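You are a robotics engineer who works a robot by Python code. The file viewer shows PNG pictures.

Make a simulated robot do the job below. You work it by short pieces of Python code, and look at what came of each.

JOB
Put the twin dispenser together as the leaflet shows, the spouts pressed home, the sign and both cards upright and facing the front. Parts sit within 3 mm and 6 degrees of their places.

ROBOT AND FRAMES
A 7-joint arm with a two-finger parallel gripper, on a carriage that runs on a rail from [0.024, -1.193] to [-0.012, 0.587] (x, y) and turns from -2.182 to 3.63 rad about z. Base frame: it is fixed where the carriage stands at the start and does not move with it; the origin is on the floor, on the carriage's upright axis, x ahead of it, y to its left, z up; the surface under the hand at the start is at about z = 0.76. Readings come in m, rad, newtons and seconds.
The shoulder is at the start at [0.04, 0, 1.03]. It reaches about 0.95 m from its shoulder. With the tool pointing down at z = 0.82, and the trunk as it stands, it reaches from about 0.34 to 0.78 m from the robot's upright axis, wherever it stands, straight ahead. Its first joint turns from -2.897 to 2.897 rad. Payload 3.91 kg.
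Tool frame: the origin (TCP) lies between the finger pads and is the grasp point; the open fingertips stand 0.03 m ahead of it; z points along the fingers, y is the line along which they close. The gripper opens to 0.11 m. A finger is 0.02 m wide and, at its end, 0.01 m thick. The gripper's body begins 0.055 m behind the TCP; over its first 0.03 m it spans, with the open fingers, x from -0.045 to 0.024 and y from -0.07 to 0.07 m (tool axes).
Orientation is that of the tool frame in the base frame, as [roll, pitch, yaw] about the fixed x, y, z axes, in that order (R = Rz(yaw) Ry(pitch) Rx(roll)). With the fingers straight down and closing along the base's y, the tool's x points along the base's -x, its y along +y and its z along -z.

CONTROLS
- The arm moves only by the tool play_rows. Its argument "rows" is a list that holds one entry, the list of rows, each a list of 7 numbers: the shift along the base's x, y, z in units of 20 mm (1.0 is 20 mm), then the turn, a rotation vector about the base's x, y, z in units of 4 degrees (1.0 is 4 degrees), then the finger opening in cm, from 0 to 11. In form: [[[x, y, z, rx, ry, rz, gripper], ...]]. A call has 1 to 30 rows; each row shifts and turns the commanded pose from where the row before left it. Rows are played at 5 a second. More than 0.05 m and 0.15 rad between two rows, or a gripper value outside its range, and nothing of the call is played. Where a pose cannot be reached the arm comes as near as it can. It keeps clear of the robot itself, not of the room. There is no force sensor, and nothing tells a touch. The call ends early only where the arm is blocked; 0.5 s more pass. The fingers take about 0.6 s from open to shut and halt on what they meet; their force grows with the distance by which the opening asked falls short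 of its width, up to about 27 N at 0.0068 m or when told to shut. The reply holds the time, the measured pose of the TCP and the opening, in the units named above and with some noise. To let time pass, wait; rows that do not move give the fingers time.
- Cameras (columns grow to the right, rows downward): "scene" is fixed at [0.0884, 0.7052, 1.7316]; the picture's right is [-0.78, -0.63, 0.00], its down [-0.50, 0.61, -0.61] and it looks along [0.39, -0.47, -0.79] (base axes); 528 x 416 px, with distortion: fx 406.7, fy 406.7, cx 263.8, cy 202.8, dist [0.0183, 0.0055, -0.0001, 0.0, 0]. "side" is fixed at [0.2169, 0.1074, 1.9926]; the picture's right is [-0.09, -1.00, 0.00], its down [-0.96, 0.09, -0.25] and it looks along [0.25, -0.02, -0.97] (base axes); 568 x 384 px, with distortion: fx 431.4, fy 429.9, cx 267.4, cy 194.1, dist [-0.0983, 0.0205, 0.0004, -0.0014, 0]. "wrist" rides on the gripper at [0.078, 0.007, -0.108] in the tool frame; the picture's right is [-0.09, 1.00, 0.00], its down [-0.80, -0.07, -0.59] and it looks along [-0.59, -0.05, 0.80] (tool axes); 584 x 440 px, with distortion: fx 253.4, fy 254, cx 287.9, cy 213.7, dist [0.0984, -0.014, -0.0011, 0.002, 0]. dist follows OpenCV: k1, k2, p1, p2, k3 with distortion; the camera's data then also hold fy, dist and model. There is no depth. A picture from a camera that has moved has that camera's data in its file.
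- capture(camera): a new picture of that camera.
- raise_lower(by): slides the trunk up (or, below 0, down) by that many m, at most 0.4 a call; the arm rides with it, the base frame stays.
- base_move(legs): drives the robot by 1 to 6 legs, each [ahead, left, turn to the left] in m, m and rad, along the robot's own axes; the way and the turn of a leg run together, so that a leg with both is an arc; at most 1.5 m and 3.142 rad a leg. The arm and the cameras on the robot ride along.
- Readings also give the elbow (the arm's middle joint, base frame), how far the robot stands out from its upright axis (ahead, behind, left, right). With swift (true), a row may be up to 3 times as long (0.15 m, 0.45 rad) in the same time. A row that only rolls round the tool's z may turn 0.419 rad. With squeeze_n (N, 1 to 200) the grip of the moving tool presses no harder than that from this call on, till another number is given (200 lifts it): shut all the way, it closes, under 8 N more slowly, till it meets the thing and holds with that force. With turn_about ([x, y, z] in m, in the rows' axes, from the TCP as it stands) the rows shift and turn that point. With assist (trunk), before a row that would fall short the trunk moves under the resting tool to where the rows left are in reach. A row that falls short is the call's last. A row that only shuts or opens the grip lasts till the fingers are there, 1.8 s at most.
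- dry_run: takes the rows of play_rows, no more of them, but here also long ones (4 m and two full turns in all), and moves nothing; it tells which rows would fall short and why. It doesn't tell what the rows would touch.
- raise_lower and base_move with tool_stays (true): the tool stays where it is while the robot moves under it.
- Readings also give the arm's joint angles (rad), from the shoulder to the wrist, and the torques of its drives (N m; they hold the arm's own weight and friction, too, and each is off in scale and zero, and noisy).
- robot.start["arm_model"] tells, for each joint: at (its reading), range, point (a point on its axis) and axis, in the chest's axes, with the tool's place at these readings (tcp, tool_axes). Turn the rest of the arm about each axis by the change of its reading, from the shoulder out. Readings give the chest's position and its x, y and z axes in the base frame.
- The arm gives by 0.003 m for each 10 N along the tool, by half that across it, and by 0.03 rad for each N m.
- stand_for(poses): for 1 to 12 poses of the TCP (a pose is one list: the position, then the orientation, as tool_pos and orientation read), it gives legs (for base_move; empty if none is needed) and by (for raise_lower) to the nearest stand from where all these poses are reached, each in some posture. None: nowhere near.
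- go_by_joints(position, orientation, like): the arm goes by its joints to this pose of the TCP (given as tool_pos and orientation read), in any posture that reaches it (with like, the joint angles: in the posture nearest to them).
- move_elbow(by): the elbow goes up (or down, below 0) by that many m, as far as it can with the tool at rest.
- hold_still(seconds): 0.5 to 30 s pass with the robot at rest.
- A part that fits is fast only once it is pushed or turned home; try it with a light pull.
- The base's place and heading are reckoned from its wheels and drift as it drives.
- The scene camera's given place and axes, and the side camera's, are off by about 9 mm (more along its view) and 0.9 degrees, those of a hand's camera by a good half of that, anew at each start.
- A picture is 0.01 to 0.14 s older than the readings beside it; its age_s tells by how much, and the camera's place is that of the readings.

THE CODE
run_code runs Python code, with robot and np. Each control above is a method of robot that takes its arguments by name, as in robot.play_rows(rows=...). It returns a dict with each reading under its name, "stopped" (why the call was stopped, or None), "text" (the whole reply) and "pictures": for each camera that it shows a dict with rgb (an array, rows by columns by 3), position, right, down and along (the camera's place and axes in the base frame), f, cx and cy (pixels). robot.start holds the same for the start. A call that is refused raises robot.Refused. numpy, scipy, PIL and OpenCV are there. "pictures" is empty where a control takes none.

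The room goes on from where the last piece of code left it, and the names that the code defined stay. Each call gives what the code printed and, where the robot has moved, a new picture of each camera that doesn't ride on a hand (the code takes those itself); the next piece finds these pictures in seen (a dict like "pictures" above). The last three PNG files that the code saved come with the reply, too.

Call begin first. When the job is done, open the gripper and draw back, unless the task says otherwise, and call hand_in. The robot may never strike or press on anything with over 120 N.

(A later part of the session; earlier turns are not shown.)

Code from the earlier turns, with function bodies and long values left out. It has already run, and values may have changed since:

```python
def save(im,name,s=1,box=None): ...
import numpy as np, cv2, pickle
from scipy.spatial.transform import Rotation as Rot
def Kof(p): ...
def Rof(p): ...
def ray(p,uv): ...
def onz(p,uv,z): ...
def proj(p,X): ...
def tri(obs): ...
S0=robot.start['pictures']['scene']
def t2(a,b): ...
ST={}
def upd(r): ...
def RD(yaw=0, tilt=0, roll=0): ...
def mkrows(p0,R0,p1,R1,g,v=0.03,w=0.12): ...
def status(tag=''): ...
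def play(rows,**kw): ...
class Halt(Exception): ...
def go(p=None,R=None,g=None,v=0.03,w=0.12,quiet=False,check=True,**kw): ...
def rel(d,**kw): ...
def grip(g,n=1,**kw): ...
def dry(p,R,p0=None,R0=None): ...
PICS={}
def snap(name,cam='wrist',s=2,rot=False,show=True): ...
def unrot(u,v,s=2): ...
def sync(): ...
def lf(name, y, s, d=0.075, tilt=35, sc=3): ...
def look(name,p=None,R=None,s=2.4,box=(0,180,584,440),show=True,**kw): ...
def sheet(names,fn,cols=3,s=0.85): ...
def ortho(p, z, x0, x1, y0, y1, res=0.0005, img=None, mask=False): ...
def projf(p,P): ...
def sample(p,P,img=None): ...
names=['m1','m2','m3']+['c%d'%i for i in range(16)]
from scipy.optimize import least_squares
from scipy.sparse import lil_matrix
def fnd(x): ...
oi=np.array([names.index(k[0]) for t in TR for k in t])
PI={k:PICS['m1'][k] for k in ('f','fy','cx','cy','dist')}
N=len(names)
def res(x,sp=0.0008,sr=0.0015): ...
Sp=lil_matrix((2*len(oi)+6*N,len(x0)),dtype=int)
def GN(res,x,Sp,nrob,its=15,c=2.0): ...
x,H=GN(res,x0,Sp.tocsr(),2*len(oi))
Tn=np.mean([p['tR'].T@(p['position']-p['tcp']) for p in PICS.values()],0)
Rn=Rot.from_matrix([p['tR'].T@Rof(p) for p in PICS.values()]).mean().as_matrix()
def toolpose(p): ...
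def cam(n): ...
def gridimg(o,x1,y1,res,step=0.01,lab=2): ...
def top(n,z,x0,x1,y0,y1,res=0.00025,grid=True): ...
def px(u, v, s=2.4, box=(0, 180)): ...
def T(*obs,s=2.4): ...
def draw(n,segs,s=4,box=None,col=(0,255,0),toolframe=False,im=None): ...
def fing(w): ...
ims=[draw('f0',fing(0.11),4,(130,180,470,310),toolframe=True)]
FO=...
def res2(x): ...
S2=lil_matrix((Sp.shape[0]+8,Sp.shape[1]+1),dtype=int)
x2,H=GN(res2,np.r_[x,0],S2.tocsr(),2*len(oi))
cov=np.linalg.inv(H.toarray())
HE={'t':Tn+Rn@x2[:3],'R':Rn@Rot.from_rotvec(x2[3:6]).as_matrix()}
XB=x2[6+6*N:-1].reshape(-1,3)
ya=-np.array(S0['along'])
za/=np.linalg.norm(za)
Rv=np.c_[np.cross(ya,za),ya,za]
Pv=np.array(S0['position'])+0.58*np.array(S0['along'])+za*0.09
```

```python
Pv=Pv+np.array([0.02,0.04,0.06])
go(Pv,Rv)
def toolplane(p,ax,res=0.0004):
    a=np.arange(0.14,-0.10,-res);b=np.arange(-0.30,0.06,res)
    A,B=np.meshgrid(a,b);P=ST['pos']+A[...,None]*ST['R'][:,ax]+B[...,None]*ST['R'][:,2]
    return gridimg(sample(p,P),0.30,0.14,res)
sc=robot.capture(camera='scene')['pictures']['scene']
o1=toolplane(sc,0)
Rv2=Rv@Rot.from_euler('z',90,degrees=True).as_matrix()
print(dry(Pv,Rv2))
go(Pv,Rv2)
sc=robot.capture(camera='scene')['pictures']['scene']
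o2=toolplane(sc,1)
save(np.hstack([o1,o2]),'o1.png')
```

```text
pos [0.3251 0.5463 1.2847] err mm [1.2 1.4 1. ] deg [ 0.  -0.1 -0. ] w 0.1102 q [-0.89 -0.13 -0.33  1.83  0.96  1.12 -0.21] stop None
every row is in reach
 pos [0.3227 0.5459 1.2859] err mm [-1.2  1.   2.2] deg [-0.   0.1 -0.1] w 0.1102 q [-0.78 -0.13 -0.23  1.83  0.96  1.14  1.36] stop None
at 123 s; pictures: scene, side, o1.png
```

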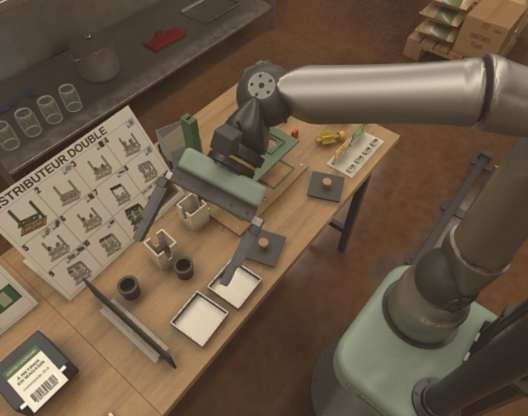

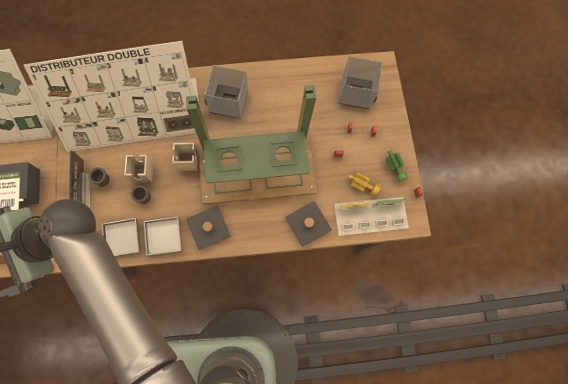

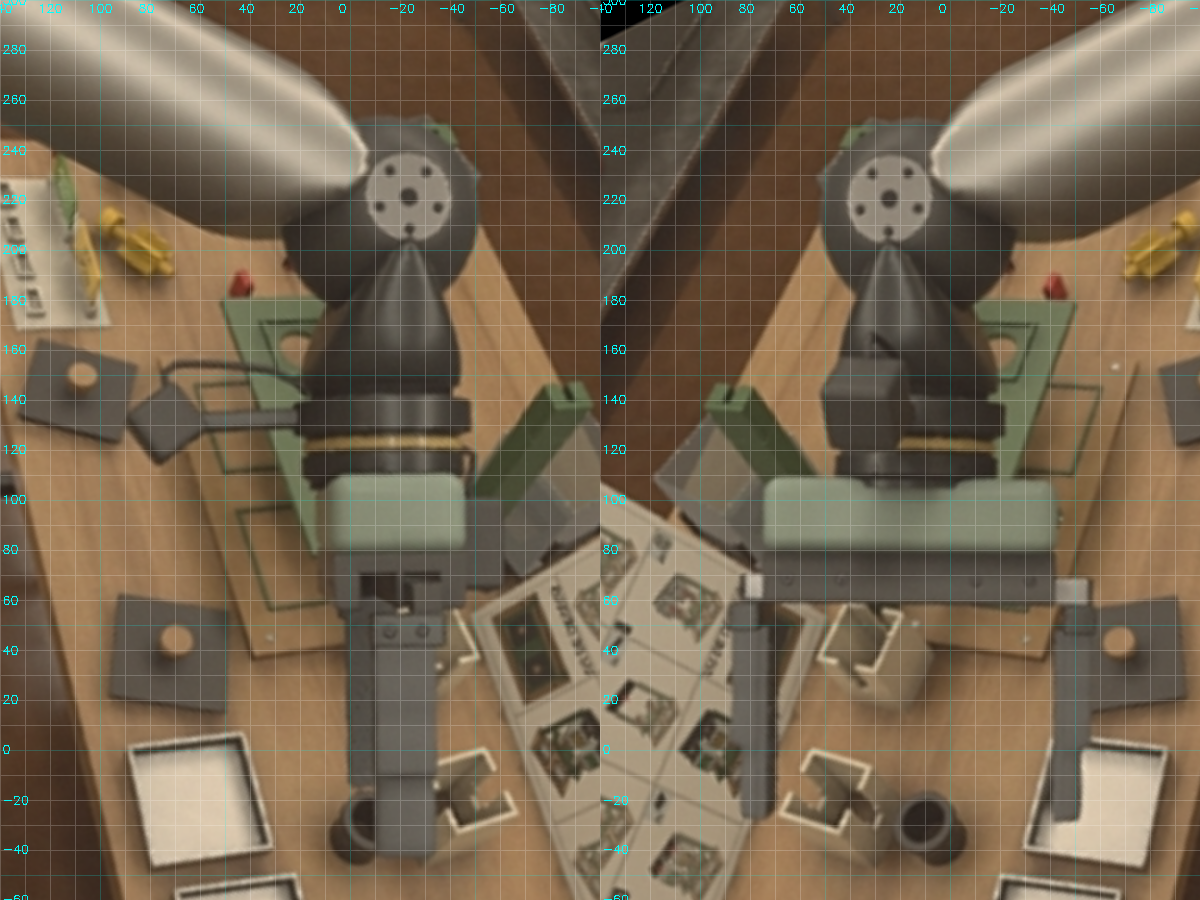

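```python
go([0.42,0.38,1.15],RD(0,0))
go([0.42,0.38,1.0],RD(0,0))
def Rz(a): return Rot.from_euler('z',a,degrees=True).as_matrix()
def tipto(tip,R): return np.array(tip)-R[:,2]*0.03
def drypath(lst):
    p0,R0=ST['cp'],ST['cR'];rows=[];ends=[]
    for p,R in lst:
        rows+=mkrows(p0,R0,np.array(p,float),R,ST['g'],0.08,0.25);p0,R0=np.array(p,float),R;ends.append(len(rows))
    print(ends,robot.dry_run(rows=[[[float(x) for x in r] for r in rows]])['text'])
for tl in (45,40):
  for c,yw in (((0.4275,0.3835),3.4),((0.431,0.5035),4.9)):
    R=RD(yw,tl);tip=np.r_[c,0.772]+Rz(yw)@[-0.032,0,0]
    drypath([(tipto(tip,R)+[0,0,0.1],R),(tipto(tip,R),R)])
R=RD(1,45)
for y in (0.173,0.023):
    drypath([((0.42,y,0.95),R),(tipto((0.47,y,0.85),R),R),(tipto((0.564,y,0.784),R),R)])
print('knob',tri([(cam('t1'),px(1239,288)),(cam('m1'),px(437,563))]))
```

```text
pos [0.4176 0.3812 1.1522] err mm [-2.4  1.2  2.2] deg [ 0. -0. -0.] w 0.1102 q [-0.71  0.07 -0.28  1.74  0.02  1.33  0.42] stop None
 pos [0.4203 0.3809 1.0028] err mm [0.3 0.9 2.8] deg [ 0.1 -0.  -0.1] w 0.1102 q [-0.73  0.21 -0.32  2.01  0.08  0.93  0.36] stop None
[4, 6] would fall short: row 4, 5, 6 (row 4: joint 4 at its end (1 is at the shoulder); short by 0.022 m and 0.157 rad; the last pose is in reach with the trunk moved by 0.05 m; with assist the robot looks for a place from which the rows are in reach)
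[4, 6] every row is in reach
[3, 5] would fall short: row 3, 4, 5 (row 3: joint 4 at its end (1 is at the shoulder); short by 0.011 m and 0.07 rad; the last pose is in reach with the trunk moved by 0.05 m; with assist the robot looks for a place from which the rows are in reach)
[3, 5] every row is in reach
[4, 6, 8] would fall short: row 4, 5, 6, 7, 8 (row 4: joint 4 at its end (1 is at the shoulder); short by 0.051 m and 0.209 rad; another posture of the arm reaches the last pose; with assist the robot looks for a place from which the rows are in reach)
[5, 7, 9] every row is in reach
knob (array([0.4421, 0.2499, 0.7904]), [array([0.8, 1.1]), array([-0., -1.])])
at 127 s; pictures: scene, side
```

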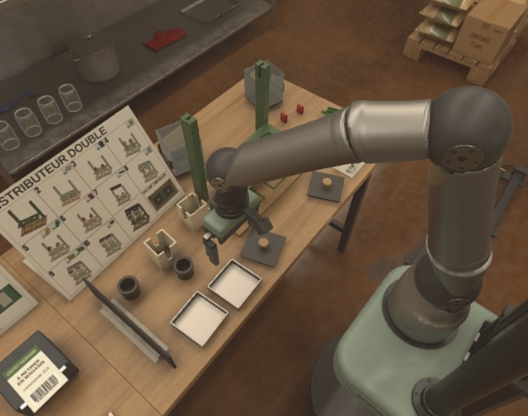

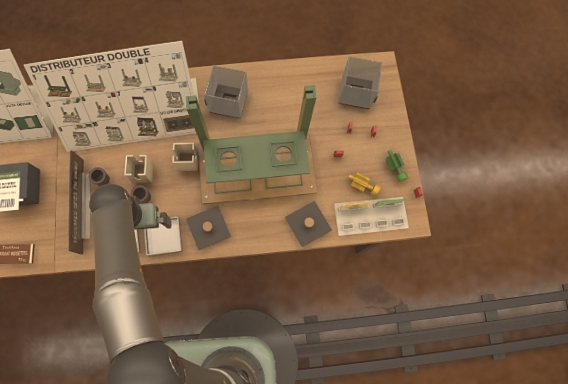

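```python
r=upd(robot.raise_lower(by=0.10));print(r['text']);sync()
go([0.44,0.38,0.98],RD(3.4,20))
for tl in (45,):
  for c,yw in (((0.4275,0.3835),3.4),((0.431,0.5035),4.9)):
    R=RD(yw,tl);tip=np.r_[c,0.772]+Rz(yw)@[-0.032,0,0]
    R1=RD(1,45)
    drypath([(tipto(tip,R)+[0.02,0,0.1],R),(tipto(tip,R),R),(tipto(tip,R)+[0.01,0,0.06],R),(tipto((0.43,0.32,0.835),R1),R1),(tipto((0.48,0.25,0.835),R1),R1),(tipto((0.49,0.173,0.83),R1),R1),(tipto((0.564,0.173,0.784),R1),R1),(tipto((0.49,0.023,0.83),R1),R1),(tipto((0.564,0.023,0.784),R1),R1)])
```

```text
clock: 128.9
tool_pos: [0.4195, 0.3807, 1.1026]
orientation: [3.141, 0.0, 3.14]
grip_width: 0.1102
joint angles: [-0.726, 0.208, -0.316, 2.014, 0.08, 0.93, 0.358]
joint torques: [-0.58, -12.55, -1.03, -7.14, 0.0, 0.14, 0.08]
elbow: [0.128, 0.2679, 1.4956]
trunk travel left (down, up): [-0.574, 0.016]
robot x, y, heading: [-0.0034, 0.2034, -0.006]
stands out: [0.477, 0.209, 0.596, 1.61]
chest position: [-0.0047, 0.2041, 1.1283]
chest axes: [[0.9999, -0.0112, 0.0001], [0.0112, 0.9999, 0.0], [-0.0001, 0.0, 1.0]]
 pos [0.4407 0.3803 0.9807] err mm [0.7 0.3 0.7] deg [-0.1 -0.   0. ] w 0.1102 q [-0.8   0.38 -0.36  2.28 -0.05  0.19  0.47] stop None
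[2, 4, 5, 6, 8, 9, 11, 14, 16] every row is in reach
[2, 4, 5, 8, 10, 11, 13, 16, 18] every row is in reach
at 130 s; pictures: scene, side
```

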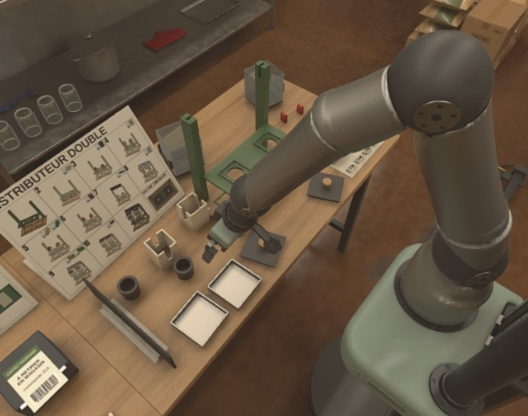

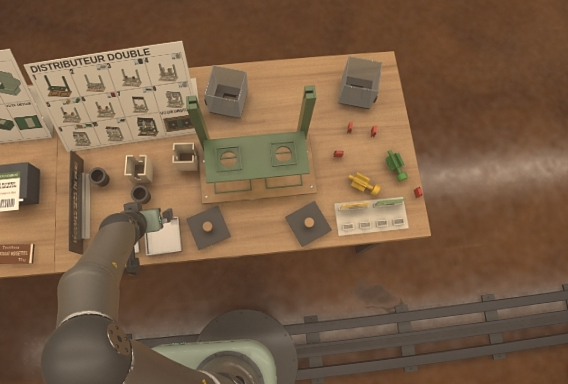

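```python
AM=robot.start['arm_model']
def fk(q):
    M=np.eye(4)
    for a,pt,ax,qq in zip(AM['at'],AM['point'],AM['axis'],q):
        ax=np.array(ax)/np.linalg.norm(ax);R=Rot.from_rotvec(ax*(qq-a)).as_matrix();A=np.eye(4);A[:3,:3]=R;A[:3,3]=np.array(pt)-R@pt;M=M@A
    return M[:3,:3]@AM['tcp']+M[:3,3],M[:3,:3]@np.array(AM['tool_axes']).T
d=x2[6:6+6*N].reshape(N,6);E=[]
for i,n in enumerate(names):
    p=PICS[n];t,R=toolpose(p);f,Rf=fk(p['q']);f=Rz(np.degrees(0.0112))@f+[-0.005,0.204,1.029]
    tb=t+d[i,:3]
    E.append(np.r_[f-tb,t-tb,p['cp']-tb]*1000);print(n,E[-1].round(1),p['q'].round(1))
print(np.std(E,0),np.mean(E,0))
```

```text
m1 [ 1.  10.3  0.6  0.4  0.3 -0.   1.7 -2.2 -3.5] [ 0.3  0.2  0.1  1.7 -0.   1.2 -0.2]
m2 [ 1.2 13.9  0.9  0.1 -0.5 -0.7 -1.  -3.2 -1.6] [ 0.2  0.6  0.1  1.3 -0.1  1.3 -0.1]
m3 [ 1.6 11.9  0.9 -0.  -0.6  0.4  0.1 -1.6 -1.3] [ 0.4  0.3  0.2  2.1  0.1  0.4 -0.3]
c0 [ 1.3 11.7 -0.1 -0.1  0.3 -0.  -1.  -2.9 -2.1] [ 0.3  0.3  0.1  1.8 -0.   1.  -0.2]
c1 [ 0.3 11.3  0.6 -0.4 -0.5  0.2 -1.4 -3.5 -0.1] [ 0.1  0.2  0.   1.9 -0.2  0.8  0.8]
c2 [-0.6 12.5  1.3 -0.2  0.5 -0.3 -1.6 -1.8 -0.8] [-0.1  0.3 -0.   1.8 -0.2  1.1  1.6]
c3 [ 2.4 11.3  0.4  0.3 -0.1  0.5 -0.3 -3.1 -0.2] [ 0.6  0.3  0.3  1.8  0.1  0.9 -1.1]
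c4 [ 3.5 11.4  0.5 -0.  -0.3 -0.2 -1.2 -4.1 -0.2] [ 0.7  0.4  0.4  1.6  0.   1.2 -1.8]
c5 [ 1.6 11.9  0.8  0.2  0.1  0.4 -0.7 -2.7 -1.5] [ 0.2  0.5  0.1  1.5 -0.1  1.4 -0.1]
c6 [-0.8 11.6  0.2 -0.1 -0.3  0.2 -1.3 -0.2 -3.9] [-0.1  0.2  0.1  2.1 -0.5  0.7  0.4]
c7 [-3.4 10.6  0.1  0.3 -0.1 -0.4  1.4 -1.9 -3.4] [-0.1  0.2  0.2  2.1 -0.1  0.7  0.3]
c8 [-3.1 11.3  0.5 -0.4  0.2 -0.   0.1 -1.7 -1.1] [ 0.1  0.3  0.4  1.9 -0.1  0.9 -0.4]
c9 [-4.7 11.8  0.4 -0.1  0.2 -0.5 -1.  -2.2 -2.2] [-0.   0.3  0.3  2.   0.2  0.5  0.2]
c10 [-5.9 11.7  0.8 -0.1  0.1 -0.2 -0.4 -3.  -0.8] [-0.5  0.4 -0.   1.8 -0.2  1.   1.5]
c11 [-4.8 12.1  0.2 -0.2 -0.   0.1  0.1 -3.7  0.1] [-0.5  0.4 -0.2  1.7 -0.1  1.1  2. ]
c12 [-2.5 10.  -0.4 -0.1 -0.   0.7 -1.2 -1.7 -0.4] [-0.2 -0.  -0.1  2.  -0.   1.   0.1]
c13 [ 3.6  9.9 -0.   0.5  0.4  0.1  1.1 -2.2  1.1] [ 0.2  0.2 -0.4  1.9  0.5  1.1 -0.8]
c14 [ 7.6 10.7  0.7  0.6  0.3 -0.2  2.  -0.7 -1.2] [ 0.4  0.6 -0.5  1.5  0.3  1.1 -0.9]
c15 [ 6.7 10.8  0.5 -0.6 -0.   0.  -0.  -0.3 -0.6] [ 0.1  0.6 -0.6  1.7  0.4  0.9 -0.1]
[3.6289 0.9113 0.4021 0.2982 0.3126 0.3552 1.0737 1.0634 1.2786] [ 0.2449 11.4054  0.4518 -0.      0.      0.     -0.2467 -2.2489 -1.2585]
at 130 s; pictures: none, as the robot has not moved
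```

```python
LIB4=r'''
CH={'p':np.array([-0.005,0.204,1.029]),'yaw':-0.0112}
def fkb(q,ch=None):
    ch=ch or CH;f,Rf=fk(q);Rc=Rz(np.degrees(ch['yaw']));return Rc@f+ch['p'],Rc@Rf
def Tm(p,yaw=0):
    M=np.eye(4);M[:3,:3]=Rz(yaw);M[:3,3]=p;return M
def ap(M,P): return np.array(P,float)@M[:3,:3].T+M[:3,3]
def rect(cx,cy,hx,hy,z): return np.array([(cx+hx,cy+hy,z),(cx-hx,cy+hy,z),(cx-hx,cy-hy,z),(cx+hx,cy-hy,z),(cx+hx,cy+hy,z)])
def circ(cx,cy,r,z,n=32,a0=0,a1=360):
    a=np.radians(np.linspace(a0,a1,n+1));return np.c_[cx+r*np.cos(a),cy+r*np.sin(a),np.full(n+1,z)]
def boxe(c,h):
    a=rect(c[0],c[1],h[0],h[1],c[2]+h[2]);b=rect(c[0],c[1],h[0],h[1],c[2]-h[2])
    return [a,b]+[np.array([a[i],b[i]]) for i in range(4)]
def segpts(segs,cnt=None,step=0.003):
    P=[];D=[];c2=[];k=0
    for sg in segs:
        sg=np.array(sg,float)
        for i in range(len(sg)-1):
            n=cnt[k] if cnt else max(1,int(np.linalg.norm(sg[i+1]-sg[i])/step));c2.append(n);k+=1
            t=np.linspace(0.12,0.88,n) if n>1 else np.array([0.5])
            P.append(sg[i]+t[:,None]*(sg[i+1]-sg[i]));D.append(np.repeat([sg[i+1]-sg[i]],n,0))
    D=np.vstack(D);return np.vstack(P),D/np.linalg.norm(D,axis=1,keepdims=True),c2
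def hidden(C,P,boxes,eps=0.0008):
    out=np.zeros(len(P),bool)
    for M,h in boxes:
        o=(C-M[:3,3])@M[:3,:3];e=(P-M[:3,3])@M[:3,:3];d=e-o;h=np.maximum(np.array(h)-eps*0.5,1e-4)
        with np.errstate(divide='ignore',invalid='ignore'):
            t1=(-h-o)/d;t2=(h-o)/d
        tn=np.minimum(t1,t2).max(1);tf=np.maximum(t1,t2).min(1)
        out|=(tn<tf)&(tn<1-eps/np.linalg.norm(d,axis=1))&(tf>0)
    return out
def freemask(w):
    m=np.zeros((440,584),np.uint8)
    cv2.fillPoly(m,[(np.array([(0,690),(130,620),(165,555),(200,515),(1015,478),(1055,525),(1100,600),(1168,680),(1168,880),(0,880)])/2).astype(np.int32)],255)
    for sg in(1,-1):
        for z0,z1,th in((0.008,0.03,0.010),(-0.055,0.01,0.015)):
            P=np.array([(a,sg*(w/2+b),c) for a in(-0.01,0.01) for b in(0.0005,th) for c in(z0,z1)])
            uv=projf(PI,(P-HE['t'])@HE['R']);uv=uv[~np.isnan(uv[:,0])]
            cv2.fillConvexPoly(m,cv2.convexHull(uv.astype(np.int32)),255)
    return 255-cv2.dilate(m,np.ones((7,7),np.uint8))
def efit(views,model,x0,sig,occ=None,ranges=(4,3,2,1.5,1.5),thr=3.0,step=0.003,toolframe=False,verbose=True,ridge=False,filt=None,pol=0):
    x0=np.array(x0,float);sig=np.array(sig,float);x=x0.copy();cs=[dict(cam(v)) for v in views]
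    if toolframe:
        for c in cs: c['position']=HE['t'];c['right'],c['down'],c['along']=HE['R'].T
    ims=[cv2.GaussianBlur(c['rgb'].astype(np.float32),(0,0),0.6) for c in cs];ms=[freemask(c['w']) for c in cs]
    if filt: ims=[filt(i) for i in ims]
    cnt=segpts(model(x),step=step)[2]
    for rg in ranges:
        P,D,_=segpts(model(x),cnt);O=[]
        for c,im,m in zip(cs,ims,ms):
            uv=projf(c,P);t=projf(c,P+D*1e-4)-uv;t/=np.linalg.norm(t,axis=1,keepdims=True);nr=np.c_[-t[:,1],t[:,0]]
            ok=~np.isnan(uv[:,0]);uv=np.nan_to_num(uv);nr=np.nan_to_num(nr)
            ok&=(uv[:,0]>4)&(uv[:,0]<579)&(uv[:,1]>4)&(uv[:,1]<435)
            ok&=m[np.clip(uv[:,1].astype(int),0,439),np.clip(uv[:,0].astype(int),0,583)]>0
            if occ: ok&=~hidden(c['position'],P,occ(x))
            s=np.arange(-rg-0.25,rg+0.26,0.125)
            def smp(o):
                q=(uv[:,None]+nr[:,None]*(s[None,:,None]+o)).astype(np.float32);v=cv2.remap(im,q[...,0],q[...,1],cv2.INTER_CUBIC);return v.reshape(*q.shape[:2],-1)
            if ridge: g=ridge*(2*smp(0)-smp(1.8)-smp(-1.8)).mean(-1)
            elif pol: g=pol*(smp(0.5)-smp(-0.5)).mean(-1)
            else: g=np.linalg.norm(smp(0.5)-smp(-0.5),axis=-1)
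            k=g.argmax(1);gm=g.max(1);ok&=(k>0)&(k<len(s)-1)&(gm>thr)
            O.append((ok,(uv+nr*s[k][:,None])[ok],nr[ok],np.minimum(gm[ok]/(3*thr),1)))
        def f(x):
            P=segpts(model(x),cnt)[0]
            return np.concatenate([((projf(c,P[ok])-q)*nr).sum(1)*w/0.4 for c,(ok,q,nr,w) in zip(cs,O)]+[(x-x0)/sig])
        r=least_squares(f,x,loss='soft_l1',x_scale=sig);x=r.x
    if verbose: print('fit',x.round(4),'n',[int(o[0].sum()) for o in O],'med px',np.round(np.median(np.abs(r.fun[:-len(x)]))*0.4,2))
    return x
'''
open('/workdir/lib4.py','w').write(LIB4);exec(LIB4)
E=np.array([fkb(PICS[n]['q'])[0]-toolpose(PICS[n])[0]-d[i,:3] for i,n in enumerate(names)])*1000;print(E.mean(0),E.std(0))
# keep the adjusted poses for the calibration views
for i,n in enumerate(names):
    t,R=toolpose(PICS[n]);PICS[n]['TP']=t+d[i,:3];PICS[n]['TR']=Rot.from_rotvec(d[i,3:]).as_matrix()@R
def mshelf(x):
    M=Tm([x[0],x[1],x[3]],x[2])
    return [ap(M,s) for s in [circ(0,x[4],x[5],0),circ(0,-x[4],x[5],0),rect((x[6]+x[7])/2,0,(x[7]-x[6])/2,x[8],0)]]
xs=efit(names,mshelf,[0.6077,0.0995,1.0,0.886,0.075,0.0222,-0.061,0.061,0.14],[.003,.003,1,.003,.002,.002,.003,.003,.003],ranges=(2.5,2,1.5,1,1))
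save(np.vstack([draw(n,mshelf(xs),2.4) for n in('m2','c2')]),'o1.png')
def mtray(x):
    M=Tm([xs[0],xs[1],x[0]],xs[2]);return [ap(M,rect(x[1],x[2]+s*x[3],x[4],x[5],0)) for s in(1,-1)]
green=lambda im:(im[...,1]-im[...,0])
xt=efit(names+['t3'],mtray,[0.774,-0.0105,0,0.075,0.052,0.052],[.003]*6,occ=lambda x:[(Tm([xs[0],xs[1],0.883],xs[2]),(0.063,0.142,0.004))],ridge=1,filt=green,thr=2)
save(np.vstack([draw(n,mtray(xt),2.4) for n in('t3','m3')]),'o2.png')
```

```text
[-0.8451  0.047   0.4518] [0.3079 0.4448 0.4021]
fit [ 0.6077  0.0993  1.0612  0.8849  0.075   0.0222 -0.0616  0.0619  0.1398] n [247, 310, 220, 143, 264, 213, 271, 218, 99, 272, 153, 112, 112, 24, 86, 263, 275, 77, 73] med px 0.2
fit [ 0.775  -0.0102 -0.0001  0.075   0.0522  0.0525] n [112, 68, 272, 132, 132, 105, 140, 111, 88, 188, 187, 89, 91, 155, 122, 152, 176, 146, 22, 272] med px 0.25
at 130 s; pictures: o1.png, o2.png
```

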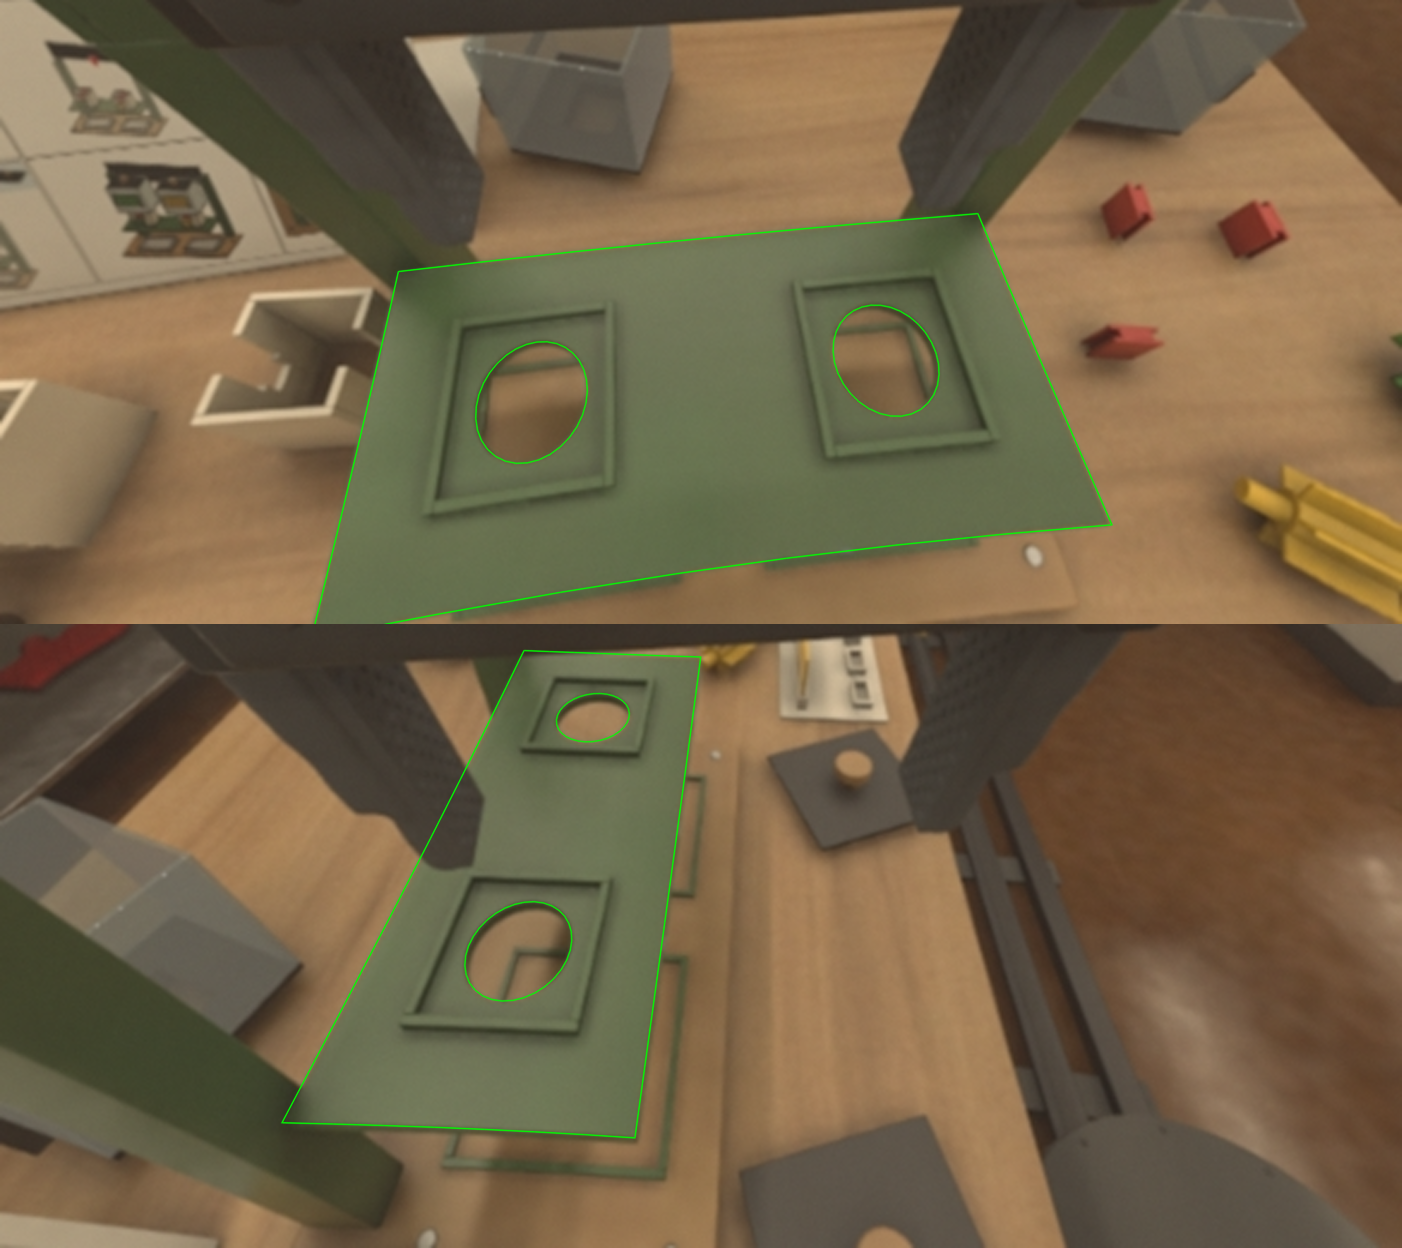

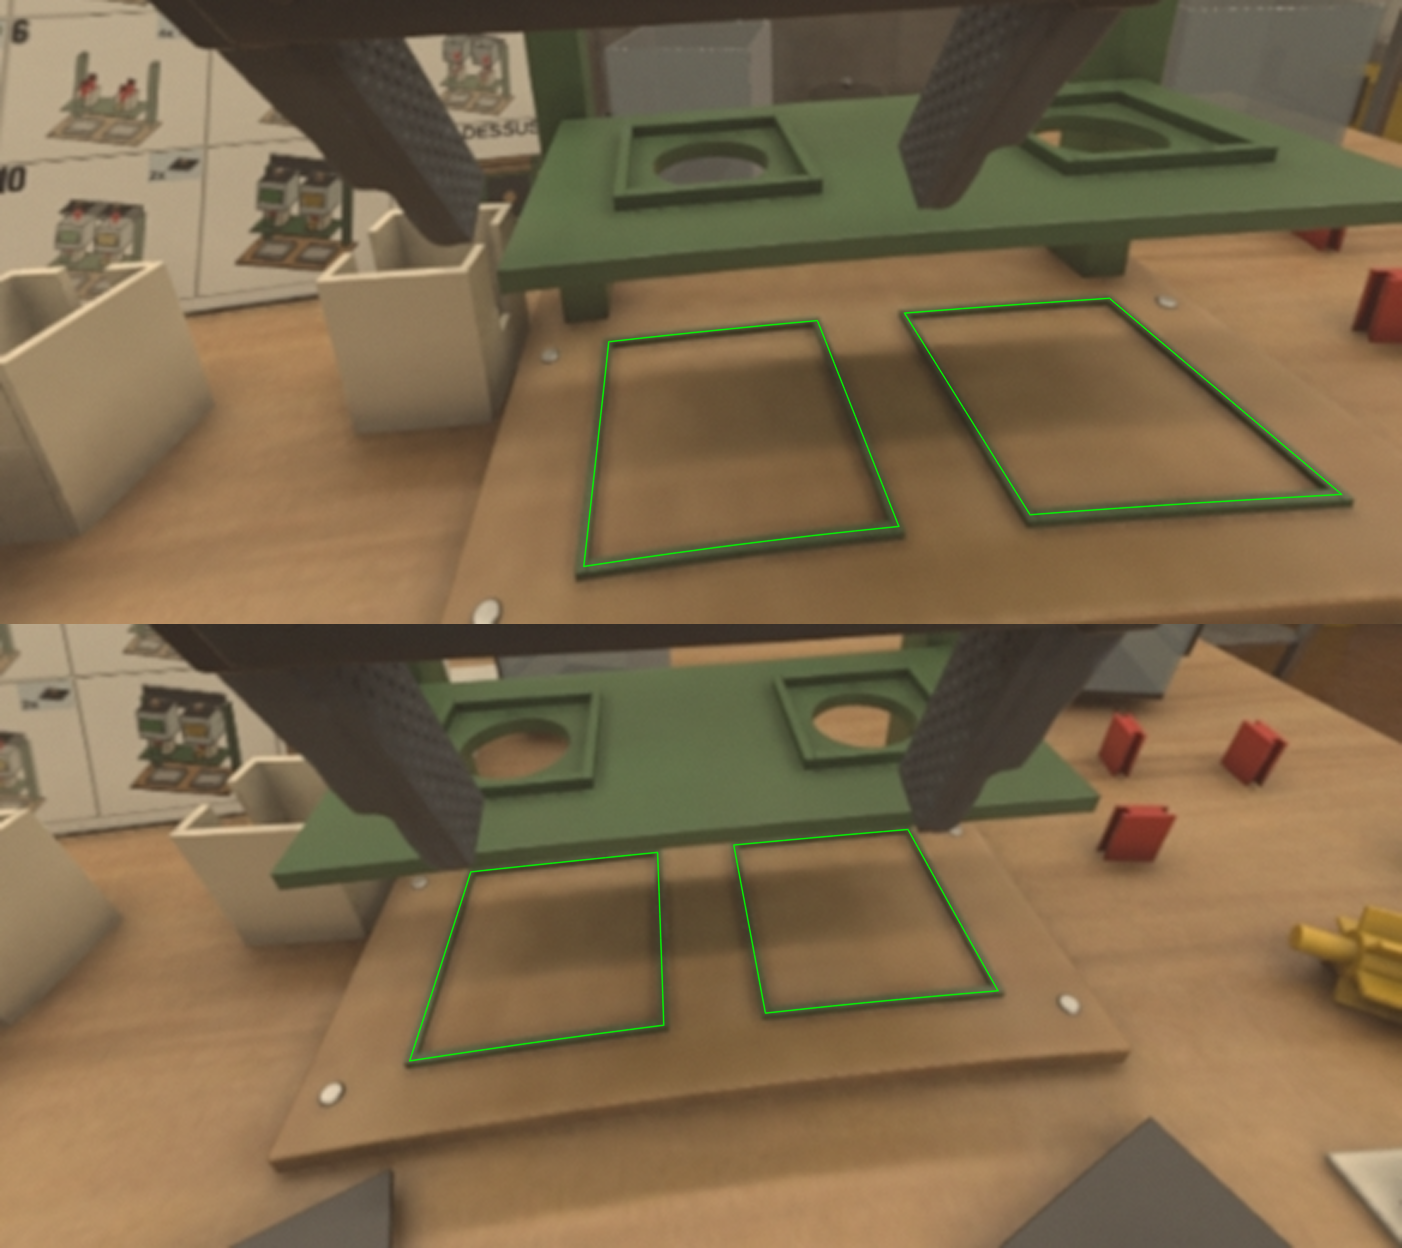

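```python
LIB5=r'''
BI=[]
def newstand():
    r=ST['r'];CH['p']=np.array(r['chest position']);CH['yaw']=r['chest axes'][0][1];CH['tr']=r['trunk travel left (down, up)'][0];BI.clear();sync()
def fuse(p):
    t,R=toolpose(p);f,Rf=fkb(p['q'])
    if abs(ST['r']['trunk travel left (down, up)'][0]-CH['tr'])>0.0025:
        print('trunk moved');r=ST['r'];CH['p']=np.array(r['chest position']);CH['tr']=r['trunk travel left (down, up)'][0];BI.clear()
    BI.append(t-f);b=np.mean(BI[-15:],0)
    p['TP']=0.5*t+0.5*(f+b);p['TR']=R
    ST['ep'],ST['eR']=p['TP'],R
def look(name,p=None,R=None,s=2.4,box=(0,180,584,440),show=True,**kw):
    if p is not None or R is not None: go(p,R,quiet=True,**kw)
    r=upd(robot.hold_still(seconds=0.5))
    fuse(snap(name,show=False))
    if show: save(PICS[name]['rgb'][::-1,::-1],name+'.png',s,box)
def perr():
    return ST['cp']-ST['ep'],Rot.from_matrix(ST['cR']@ST['eR'].T).as_rotvec()
def fine(p=None,R=None,name='_',n=4,tol=0.0005,axes=(1,1,1),**kw):
    look(name,p,R,show=False,**kw)
    for i in range(n):
        e,w=perr();e=e*np.array(axes)
        if np.abs(e).max()<tol and np.degrees(np.abs(w).max())<0.25: break
        k=1.0 if i==0 else 0.8
        w=w*(np.degrees(np.abs(w))>0.15)
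        play([[*(k*e/0.02),*(k*np.degrees(w)/4),ST['g']*100]]);look(name,show=False)
    e,w=perr();print('fine',name,ST['ep'].round(4),'off mm',(-e*1000).round(1),'deg',np.degrees(-w).round(2),'it',i,'w',ST['w'])
def lag(tag=''):
    e,w=perr();print(tag,'at',ST['ep'].round(4),'off mm',(-e*1000).round(1),'deg',np.degrees(-w).round(2),'w',ST['w'],'tau',ST['tau'])
def show(ns,fn='o1.png',s=2.4,box=(0,180,584,440)):
    save(np.vstack([cv2.resize(np.ascontiguousarray(PICS[n]['rgb'][::-1,::-1][box[1]:box[3],box[0]:box[2]]),None,fx=s,fy=s,interpolation=cv2.INTER_CUBIC) for n in ns]),fn)
'''
open('/workdir/lib5.py','w').write(LIB5);exec(LIB5)
cp,cR=ST['cp'],ST['cR'];newstand();ST['cp'],ST['cR']=cp,cR
DM=Tm([xs[0],xs[1],0],xs[2]);DY=xs[2];ZS=0.885
def mt(x): return [ap(Tm([x[0],x[1],x[3]],x[2]),rect(0,0,x[4],x[4],0))]
tr1=efit(['t1','t2','f0','c8','c11'],mt,[0.427,0.3835,3.4,0.78,0.048],[.003,.003,2,.003,.002],ridge=1)
tr2=efit(['t1','t2','f0'],mt,[0.431,0.5035,4.9,0.78,0.048],[.003,.003,2,.003,.002],ridge=1)
def traygrip(tr):
    R=RD(tr[2],45);return tipto(np.r_[tr[:2],0.7725]+Rz(tr[2])@[-0.032,0,0],R),R
P,R=traygrip(tr1)
go(P+[0.02,0,0.10],R)
fine(P+[0,0,0.035],R,'a1')
save(draw('a1',mt(tr1)+mt(tr2),2.4),'o1.png')
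```

```text
fit [0.428  0.3833 3.4962 0.7774 0.0485] n [112, 102, 126, 123, 91] med px 0.33
fit [0.4315 0.5044 5.0832 0.7787 0.0483] n [127, 104, 94] med px 0.39
 pos [0.3937 0.3793 0.8957] err mm [-1.2 -0.8  2. ] deg [0.1 0.  0. ] w 0.1102 q [-1.26  0.8  -0.6   2.56  0.24 -0.69  0.64] stop None
fine a1 [0.3745 0.3788 0.8288] off mm [-0.4 -1.2  0. ] deg [0.1  0.07 0.11] it 3 w 0.1102
at 137 s; pictures: scene, side, o1.png
```

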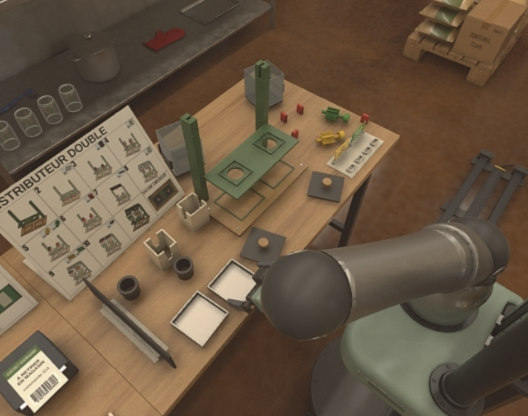

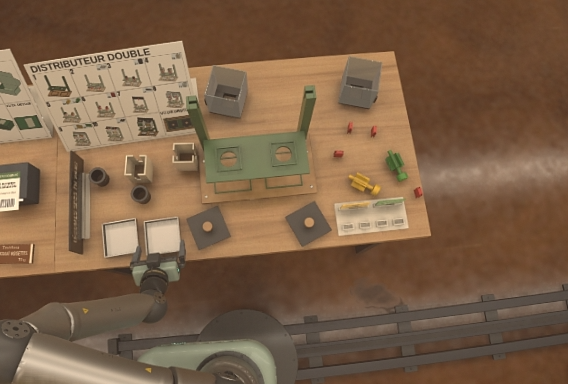

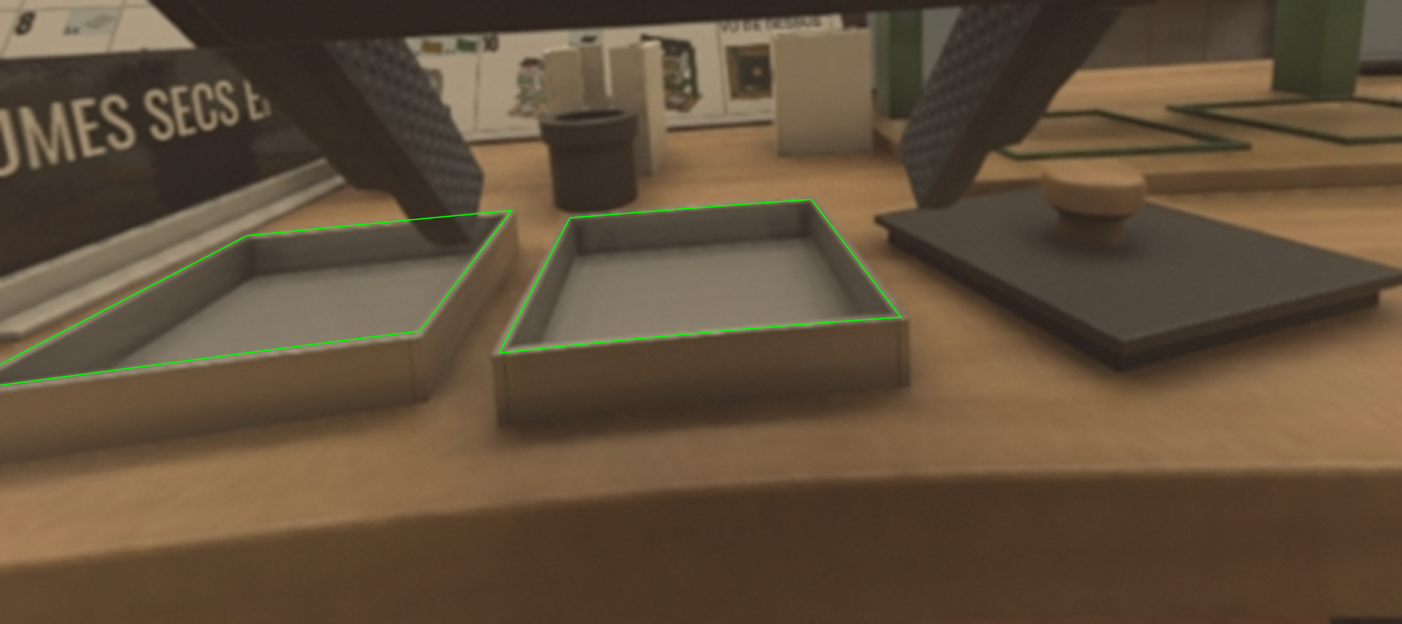

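```python
fine(P,R,'a2',v=0.01)
grip(0.0,1,squeeze_n=22);look('a3',show=False);lag('gripped')
rel([0,0,0.03],v=0.01);look('a4',show=False);lag()
def mt2(x):
    M=np.eye(4);M[:3,:3]=Rot.from_euler('xyz',x[3:6],degrees=True).as_matrix();M[:3,3]=x[:3]
    return [ap(M,rect(0,0,0.0485,0.0485,0))]
g3=efit(['a3'],mt2,[*tr1[:2],0.778,0,0,tr1[2]],[.003,.003,.003,3,3,3],ridge=1,ranges=(2,2,1.5))
dz=PICS['a4']['TP']-PICS['a3']['TP']
g4=efit(['a4'],mt2,np.r_[g3[:3]+dz,g3[3:]],[.003,.003,.003,3,3,3],ridge=1,ranges=(2,2,1.5))
print(g4[:3]-dz)
save(np.vstack([draw('a3',mt2(g3),2.4),draw('a4',mt2(g4),2.4)]),'o1.png')
```

```text
fine a2 [0.3749 0.3796 0.7933] off mm [-0.  -0.5 -0.4] deg [0.11 0.09 0.17] it 2 w 0.1102
grip -> 0.0994
gripped at [0.3749 0.3804 0.7937] off mm [ 0.   0.3 -0. ] deg [0.07 0.19 0.18] w 0.0994 tau [ -0.22 -16.47  -4.58   1.83   0.51  -0.7    0.07]
 pos [0.375  0.3785 0.8234] err mm [ 0.1 -1.6 -0.3] deg [0.1 0.3 0. ] w 0.0994 q [-1.22  1.03 -0.45  2.51  0.33 -0.85  0.71] stop None
 at [0.375  0.3791 0.8238] off mm [ 0.1 -0.9  0.1] deg [0.11 0.26 0.18] w 0.0994 tau [ -0.17 -15.82  -4.51   0.93   0.49  -0.68   0.07]
fit [ 0.4272  0.3838  0.7782 -0.1869 -0.0849  3.2526] n [114] med px 0.14
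fit [ 0.4279  0.3826  0.8082 -0.1267 -0.1549  3.576 ] n [113] med px 0.14
[0.4279 0.3839 0.7781]
at 143 s; pictures: scene, side, o1.png
```

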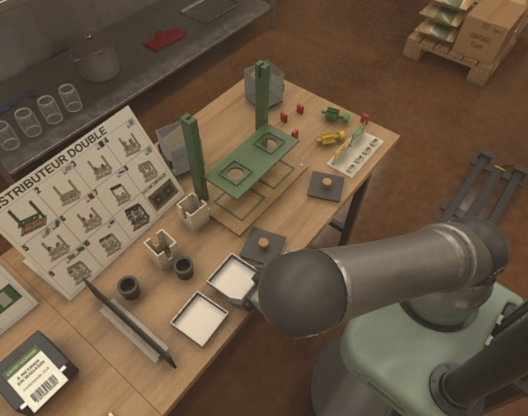

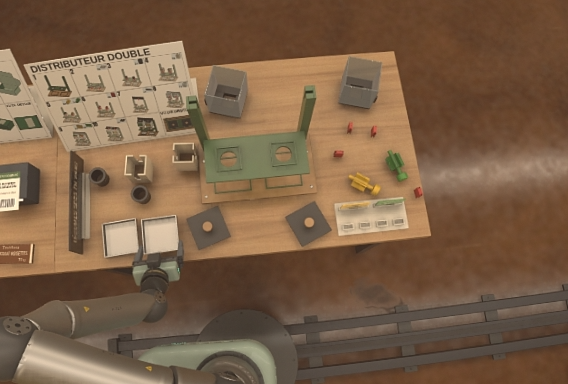

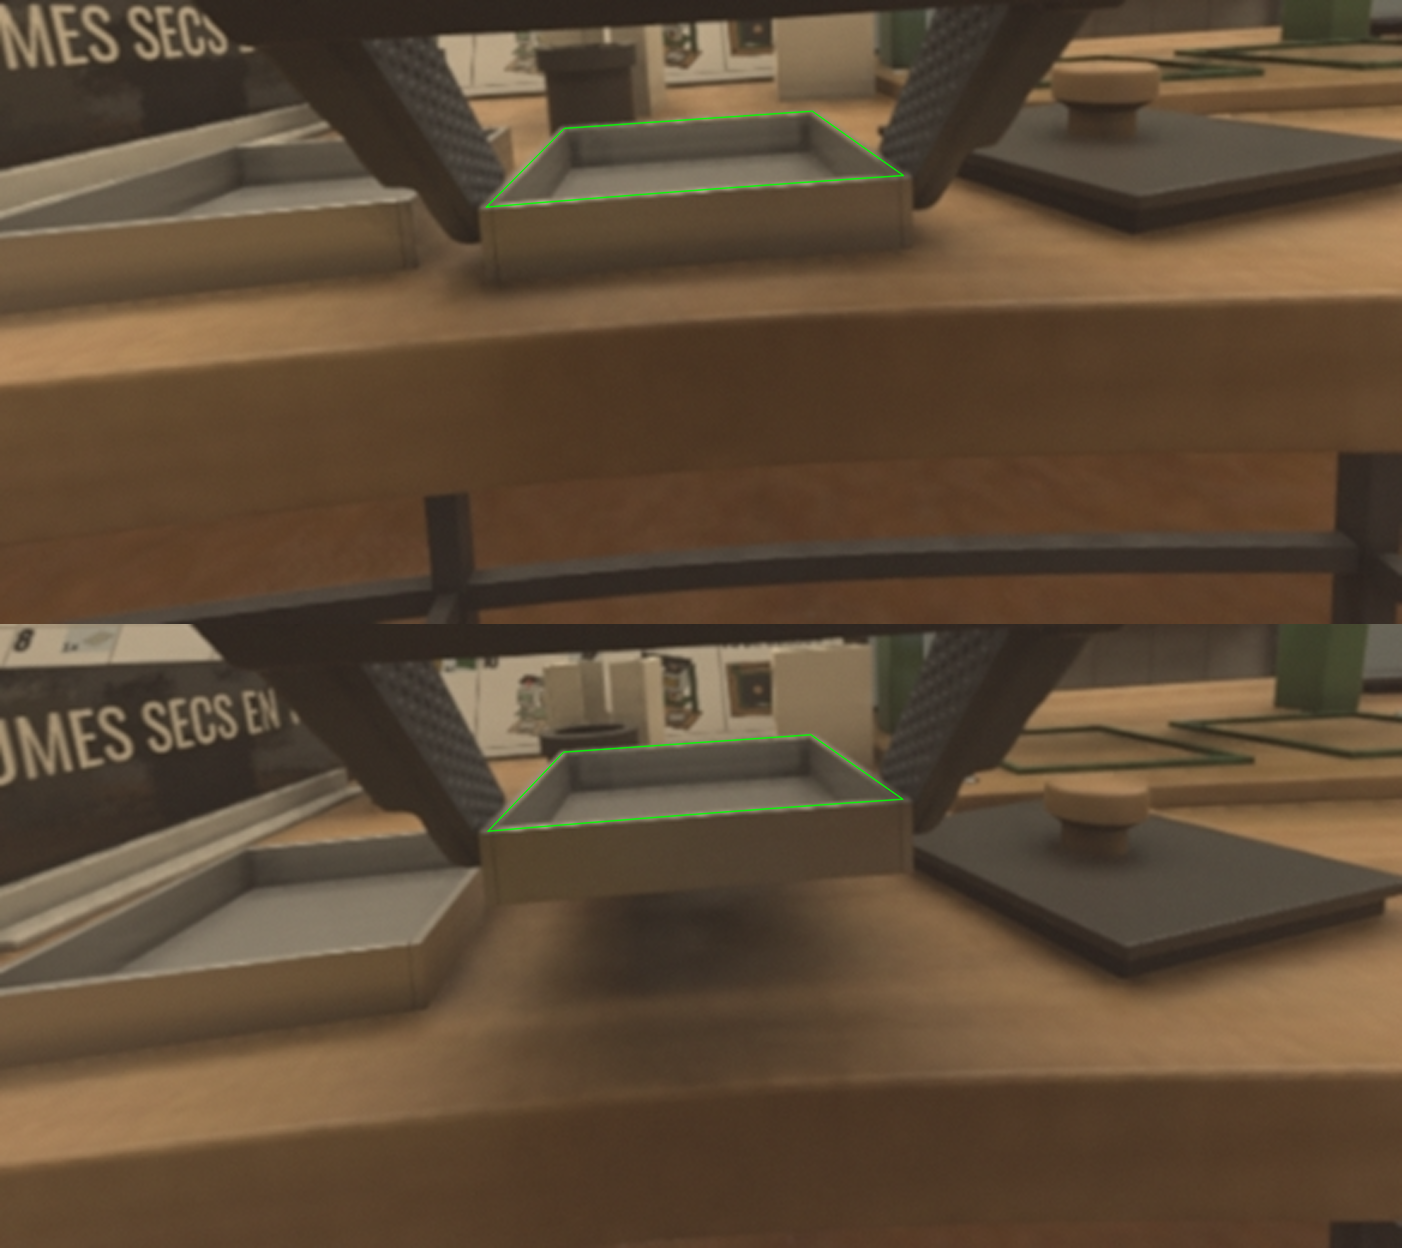

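```python
def TT(n):
    M=np.eye(4);M[:3,3],M[:3,:3]=toolpose(PICS[n]);return M
def tool_for(Mobj,G):
    M=Mobj@np.linalg.inv(G);return M[:3,3],M[:3,:3]
def mb(x): return [ap(DM,[(x[0],-x[2],x[1]),(x[0],x[2],x[1])])]
xb=efit(names+['t3','a1'],mb,[-0.09,0.772,0.16],[.003,.003,1e-5],ranges=(2,1.5,1))
G=np.linalg.inv(TT('a3'))@Tm([0.4278,0.3837,0.76],3.5)
Pt,Rt=tool_for(DM@Tm([-0.0102,-0.075,0.772]),G);print(Pt,Rt)
def tp(x,y,z): return tipto((x,y,z),Rt)
go(tp(0.415,0.38,0.84),Rt,v=0.02)
go(tp(0.43,0.33,0.84),Rt,v=0.02)
go(tp(0.485,0.25,0.84),Rt,v=0.02)
go(tp(0.485,Pt[1],0.84),Rt,v=0.02)
look('a5',show=False)
go(Pt+[-0.04,0,0.03],Rt,v=0.015)
look('a6',show=False)
show(['a5','a6'])
```

```text
fit [-0.0892  0.7701  0.16  ] n [106, 0, 106, 106, 106, 106, 106, 106, 106, 106, 106, 40, 21, 27, 97, 106, 106, 91, 0, 24, 50] med px 0.13
[0.5459 0.023  0.8057] [[-0.7093 -0.0216  0.7046]
 [-0.0143  0.9998  0.0162]
 [-0.7048  0.0014 -0.7094]]
 pos [0.3937 0.378  0.8592] err mm [-0.2 -1.5 -2.1] deg [0.1 0.1 0.3] w 0.0994 q [-1.22  0.91 -0.52  2.52  0.3  -0.74  0.68] stop None
 pos [0.4088 0.3286 0.8613] err mm [-0.1 -0.9  0. ] deg [0.3 0.1 0.3] w 0.0994 q [-1.08  0.93 -0.56  2.56  0.13 -0.85  0.71] stop None
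 pos [0.46   0.2502 0.86  ] err mm [-3.9  0.7 -1.3] deg [0.1 0.1 0. ] w 0.0994 q [-0.81  0.97 -0.64  2.48 -0.16 -0.94  0.71] stop None
 pos [0.4663 0.022  0.8604] err mm [ 2.4 -0.6 -0.9] deg [-0.1  0.  -0.1] w 0.0994 q [-0.23  1.11 -0.85  2.33 -0.7  -1.25  0.7 ] stop None
 pos [0.5083 0.0243 0.833 ] err mm [ 2.4  1.3 -2.7] deg [-0.1  0.  -0.1] w 0.0994 q [-0.23  1.18 -0.79  2.2  -0.64 -1.17  0.75] stop None
at 152 s; pictures: scene, side, o1.png
```

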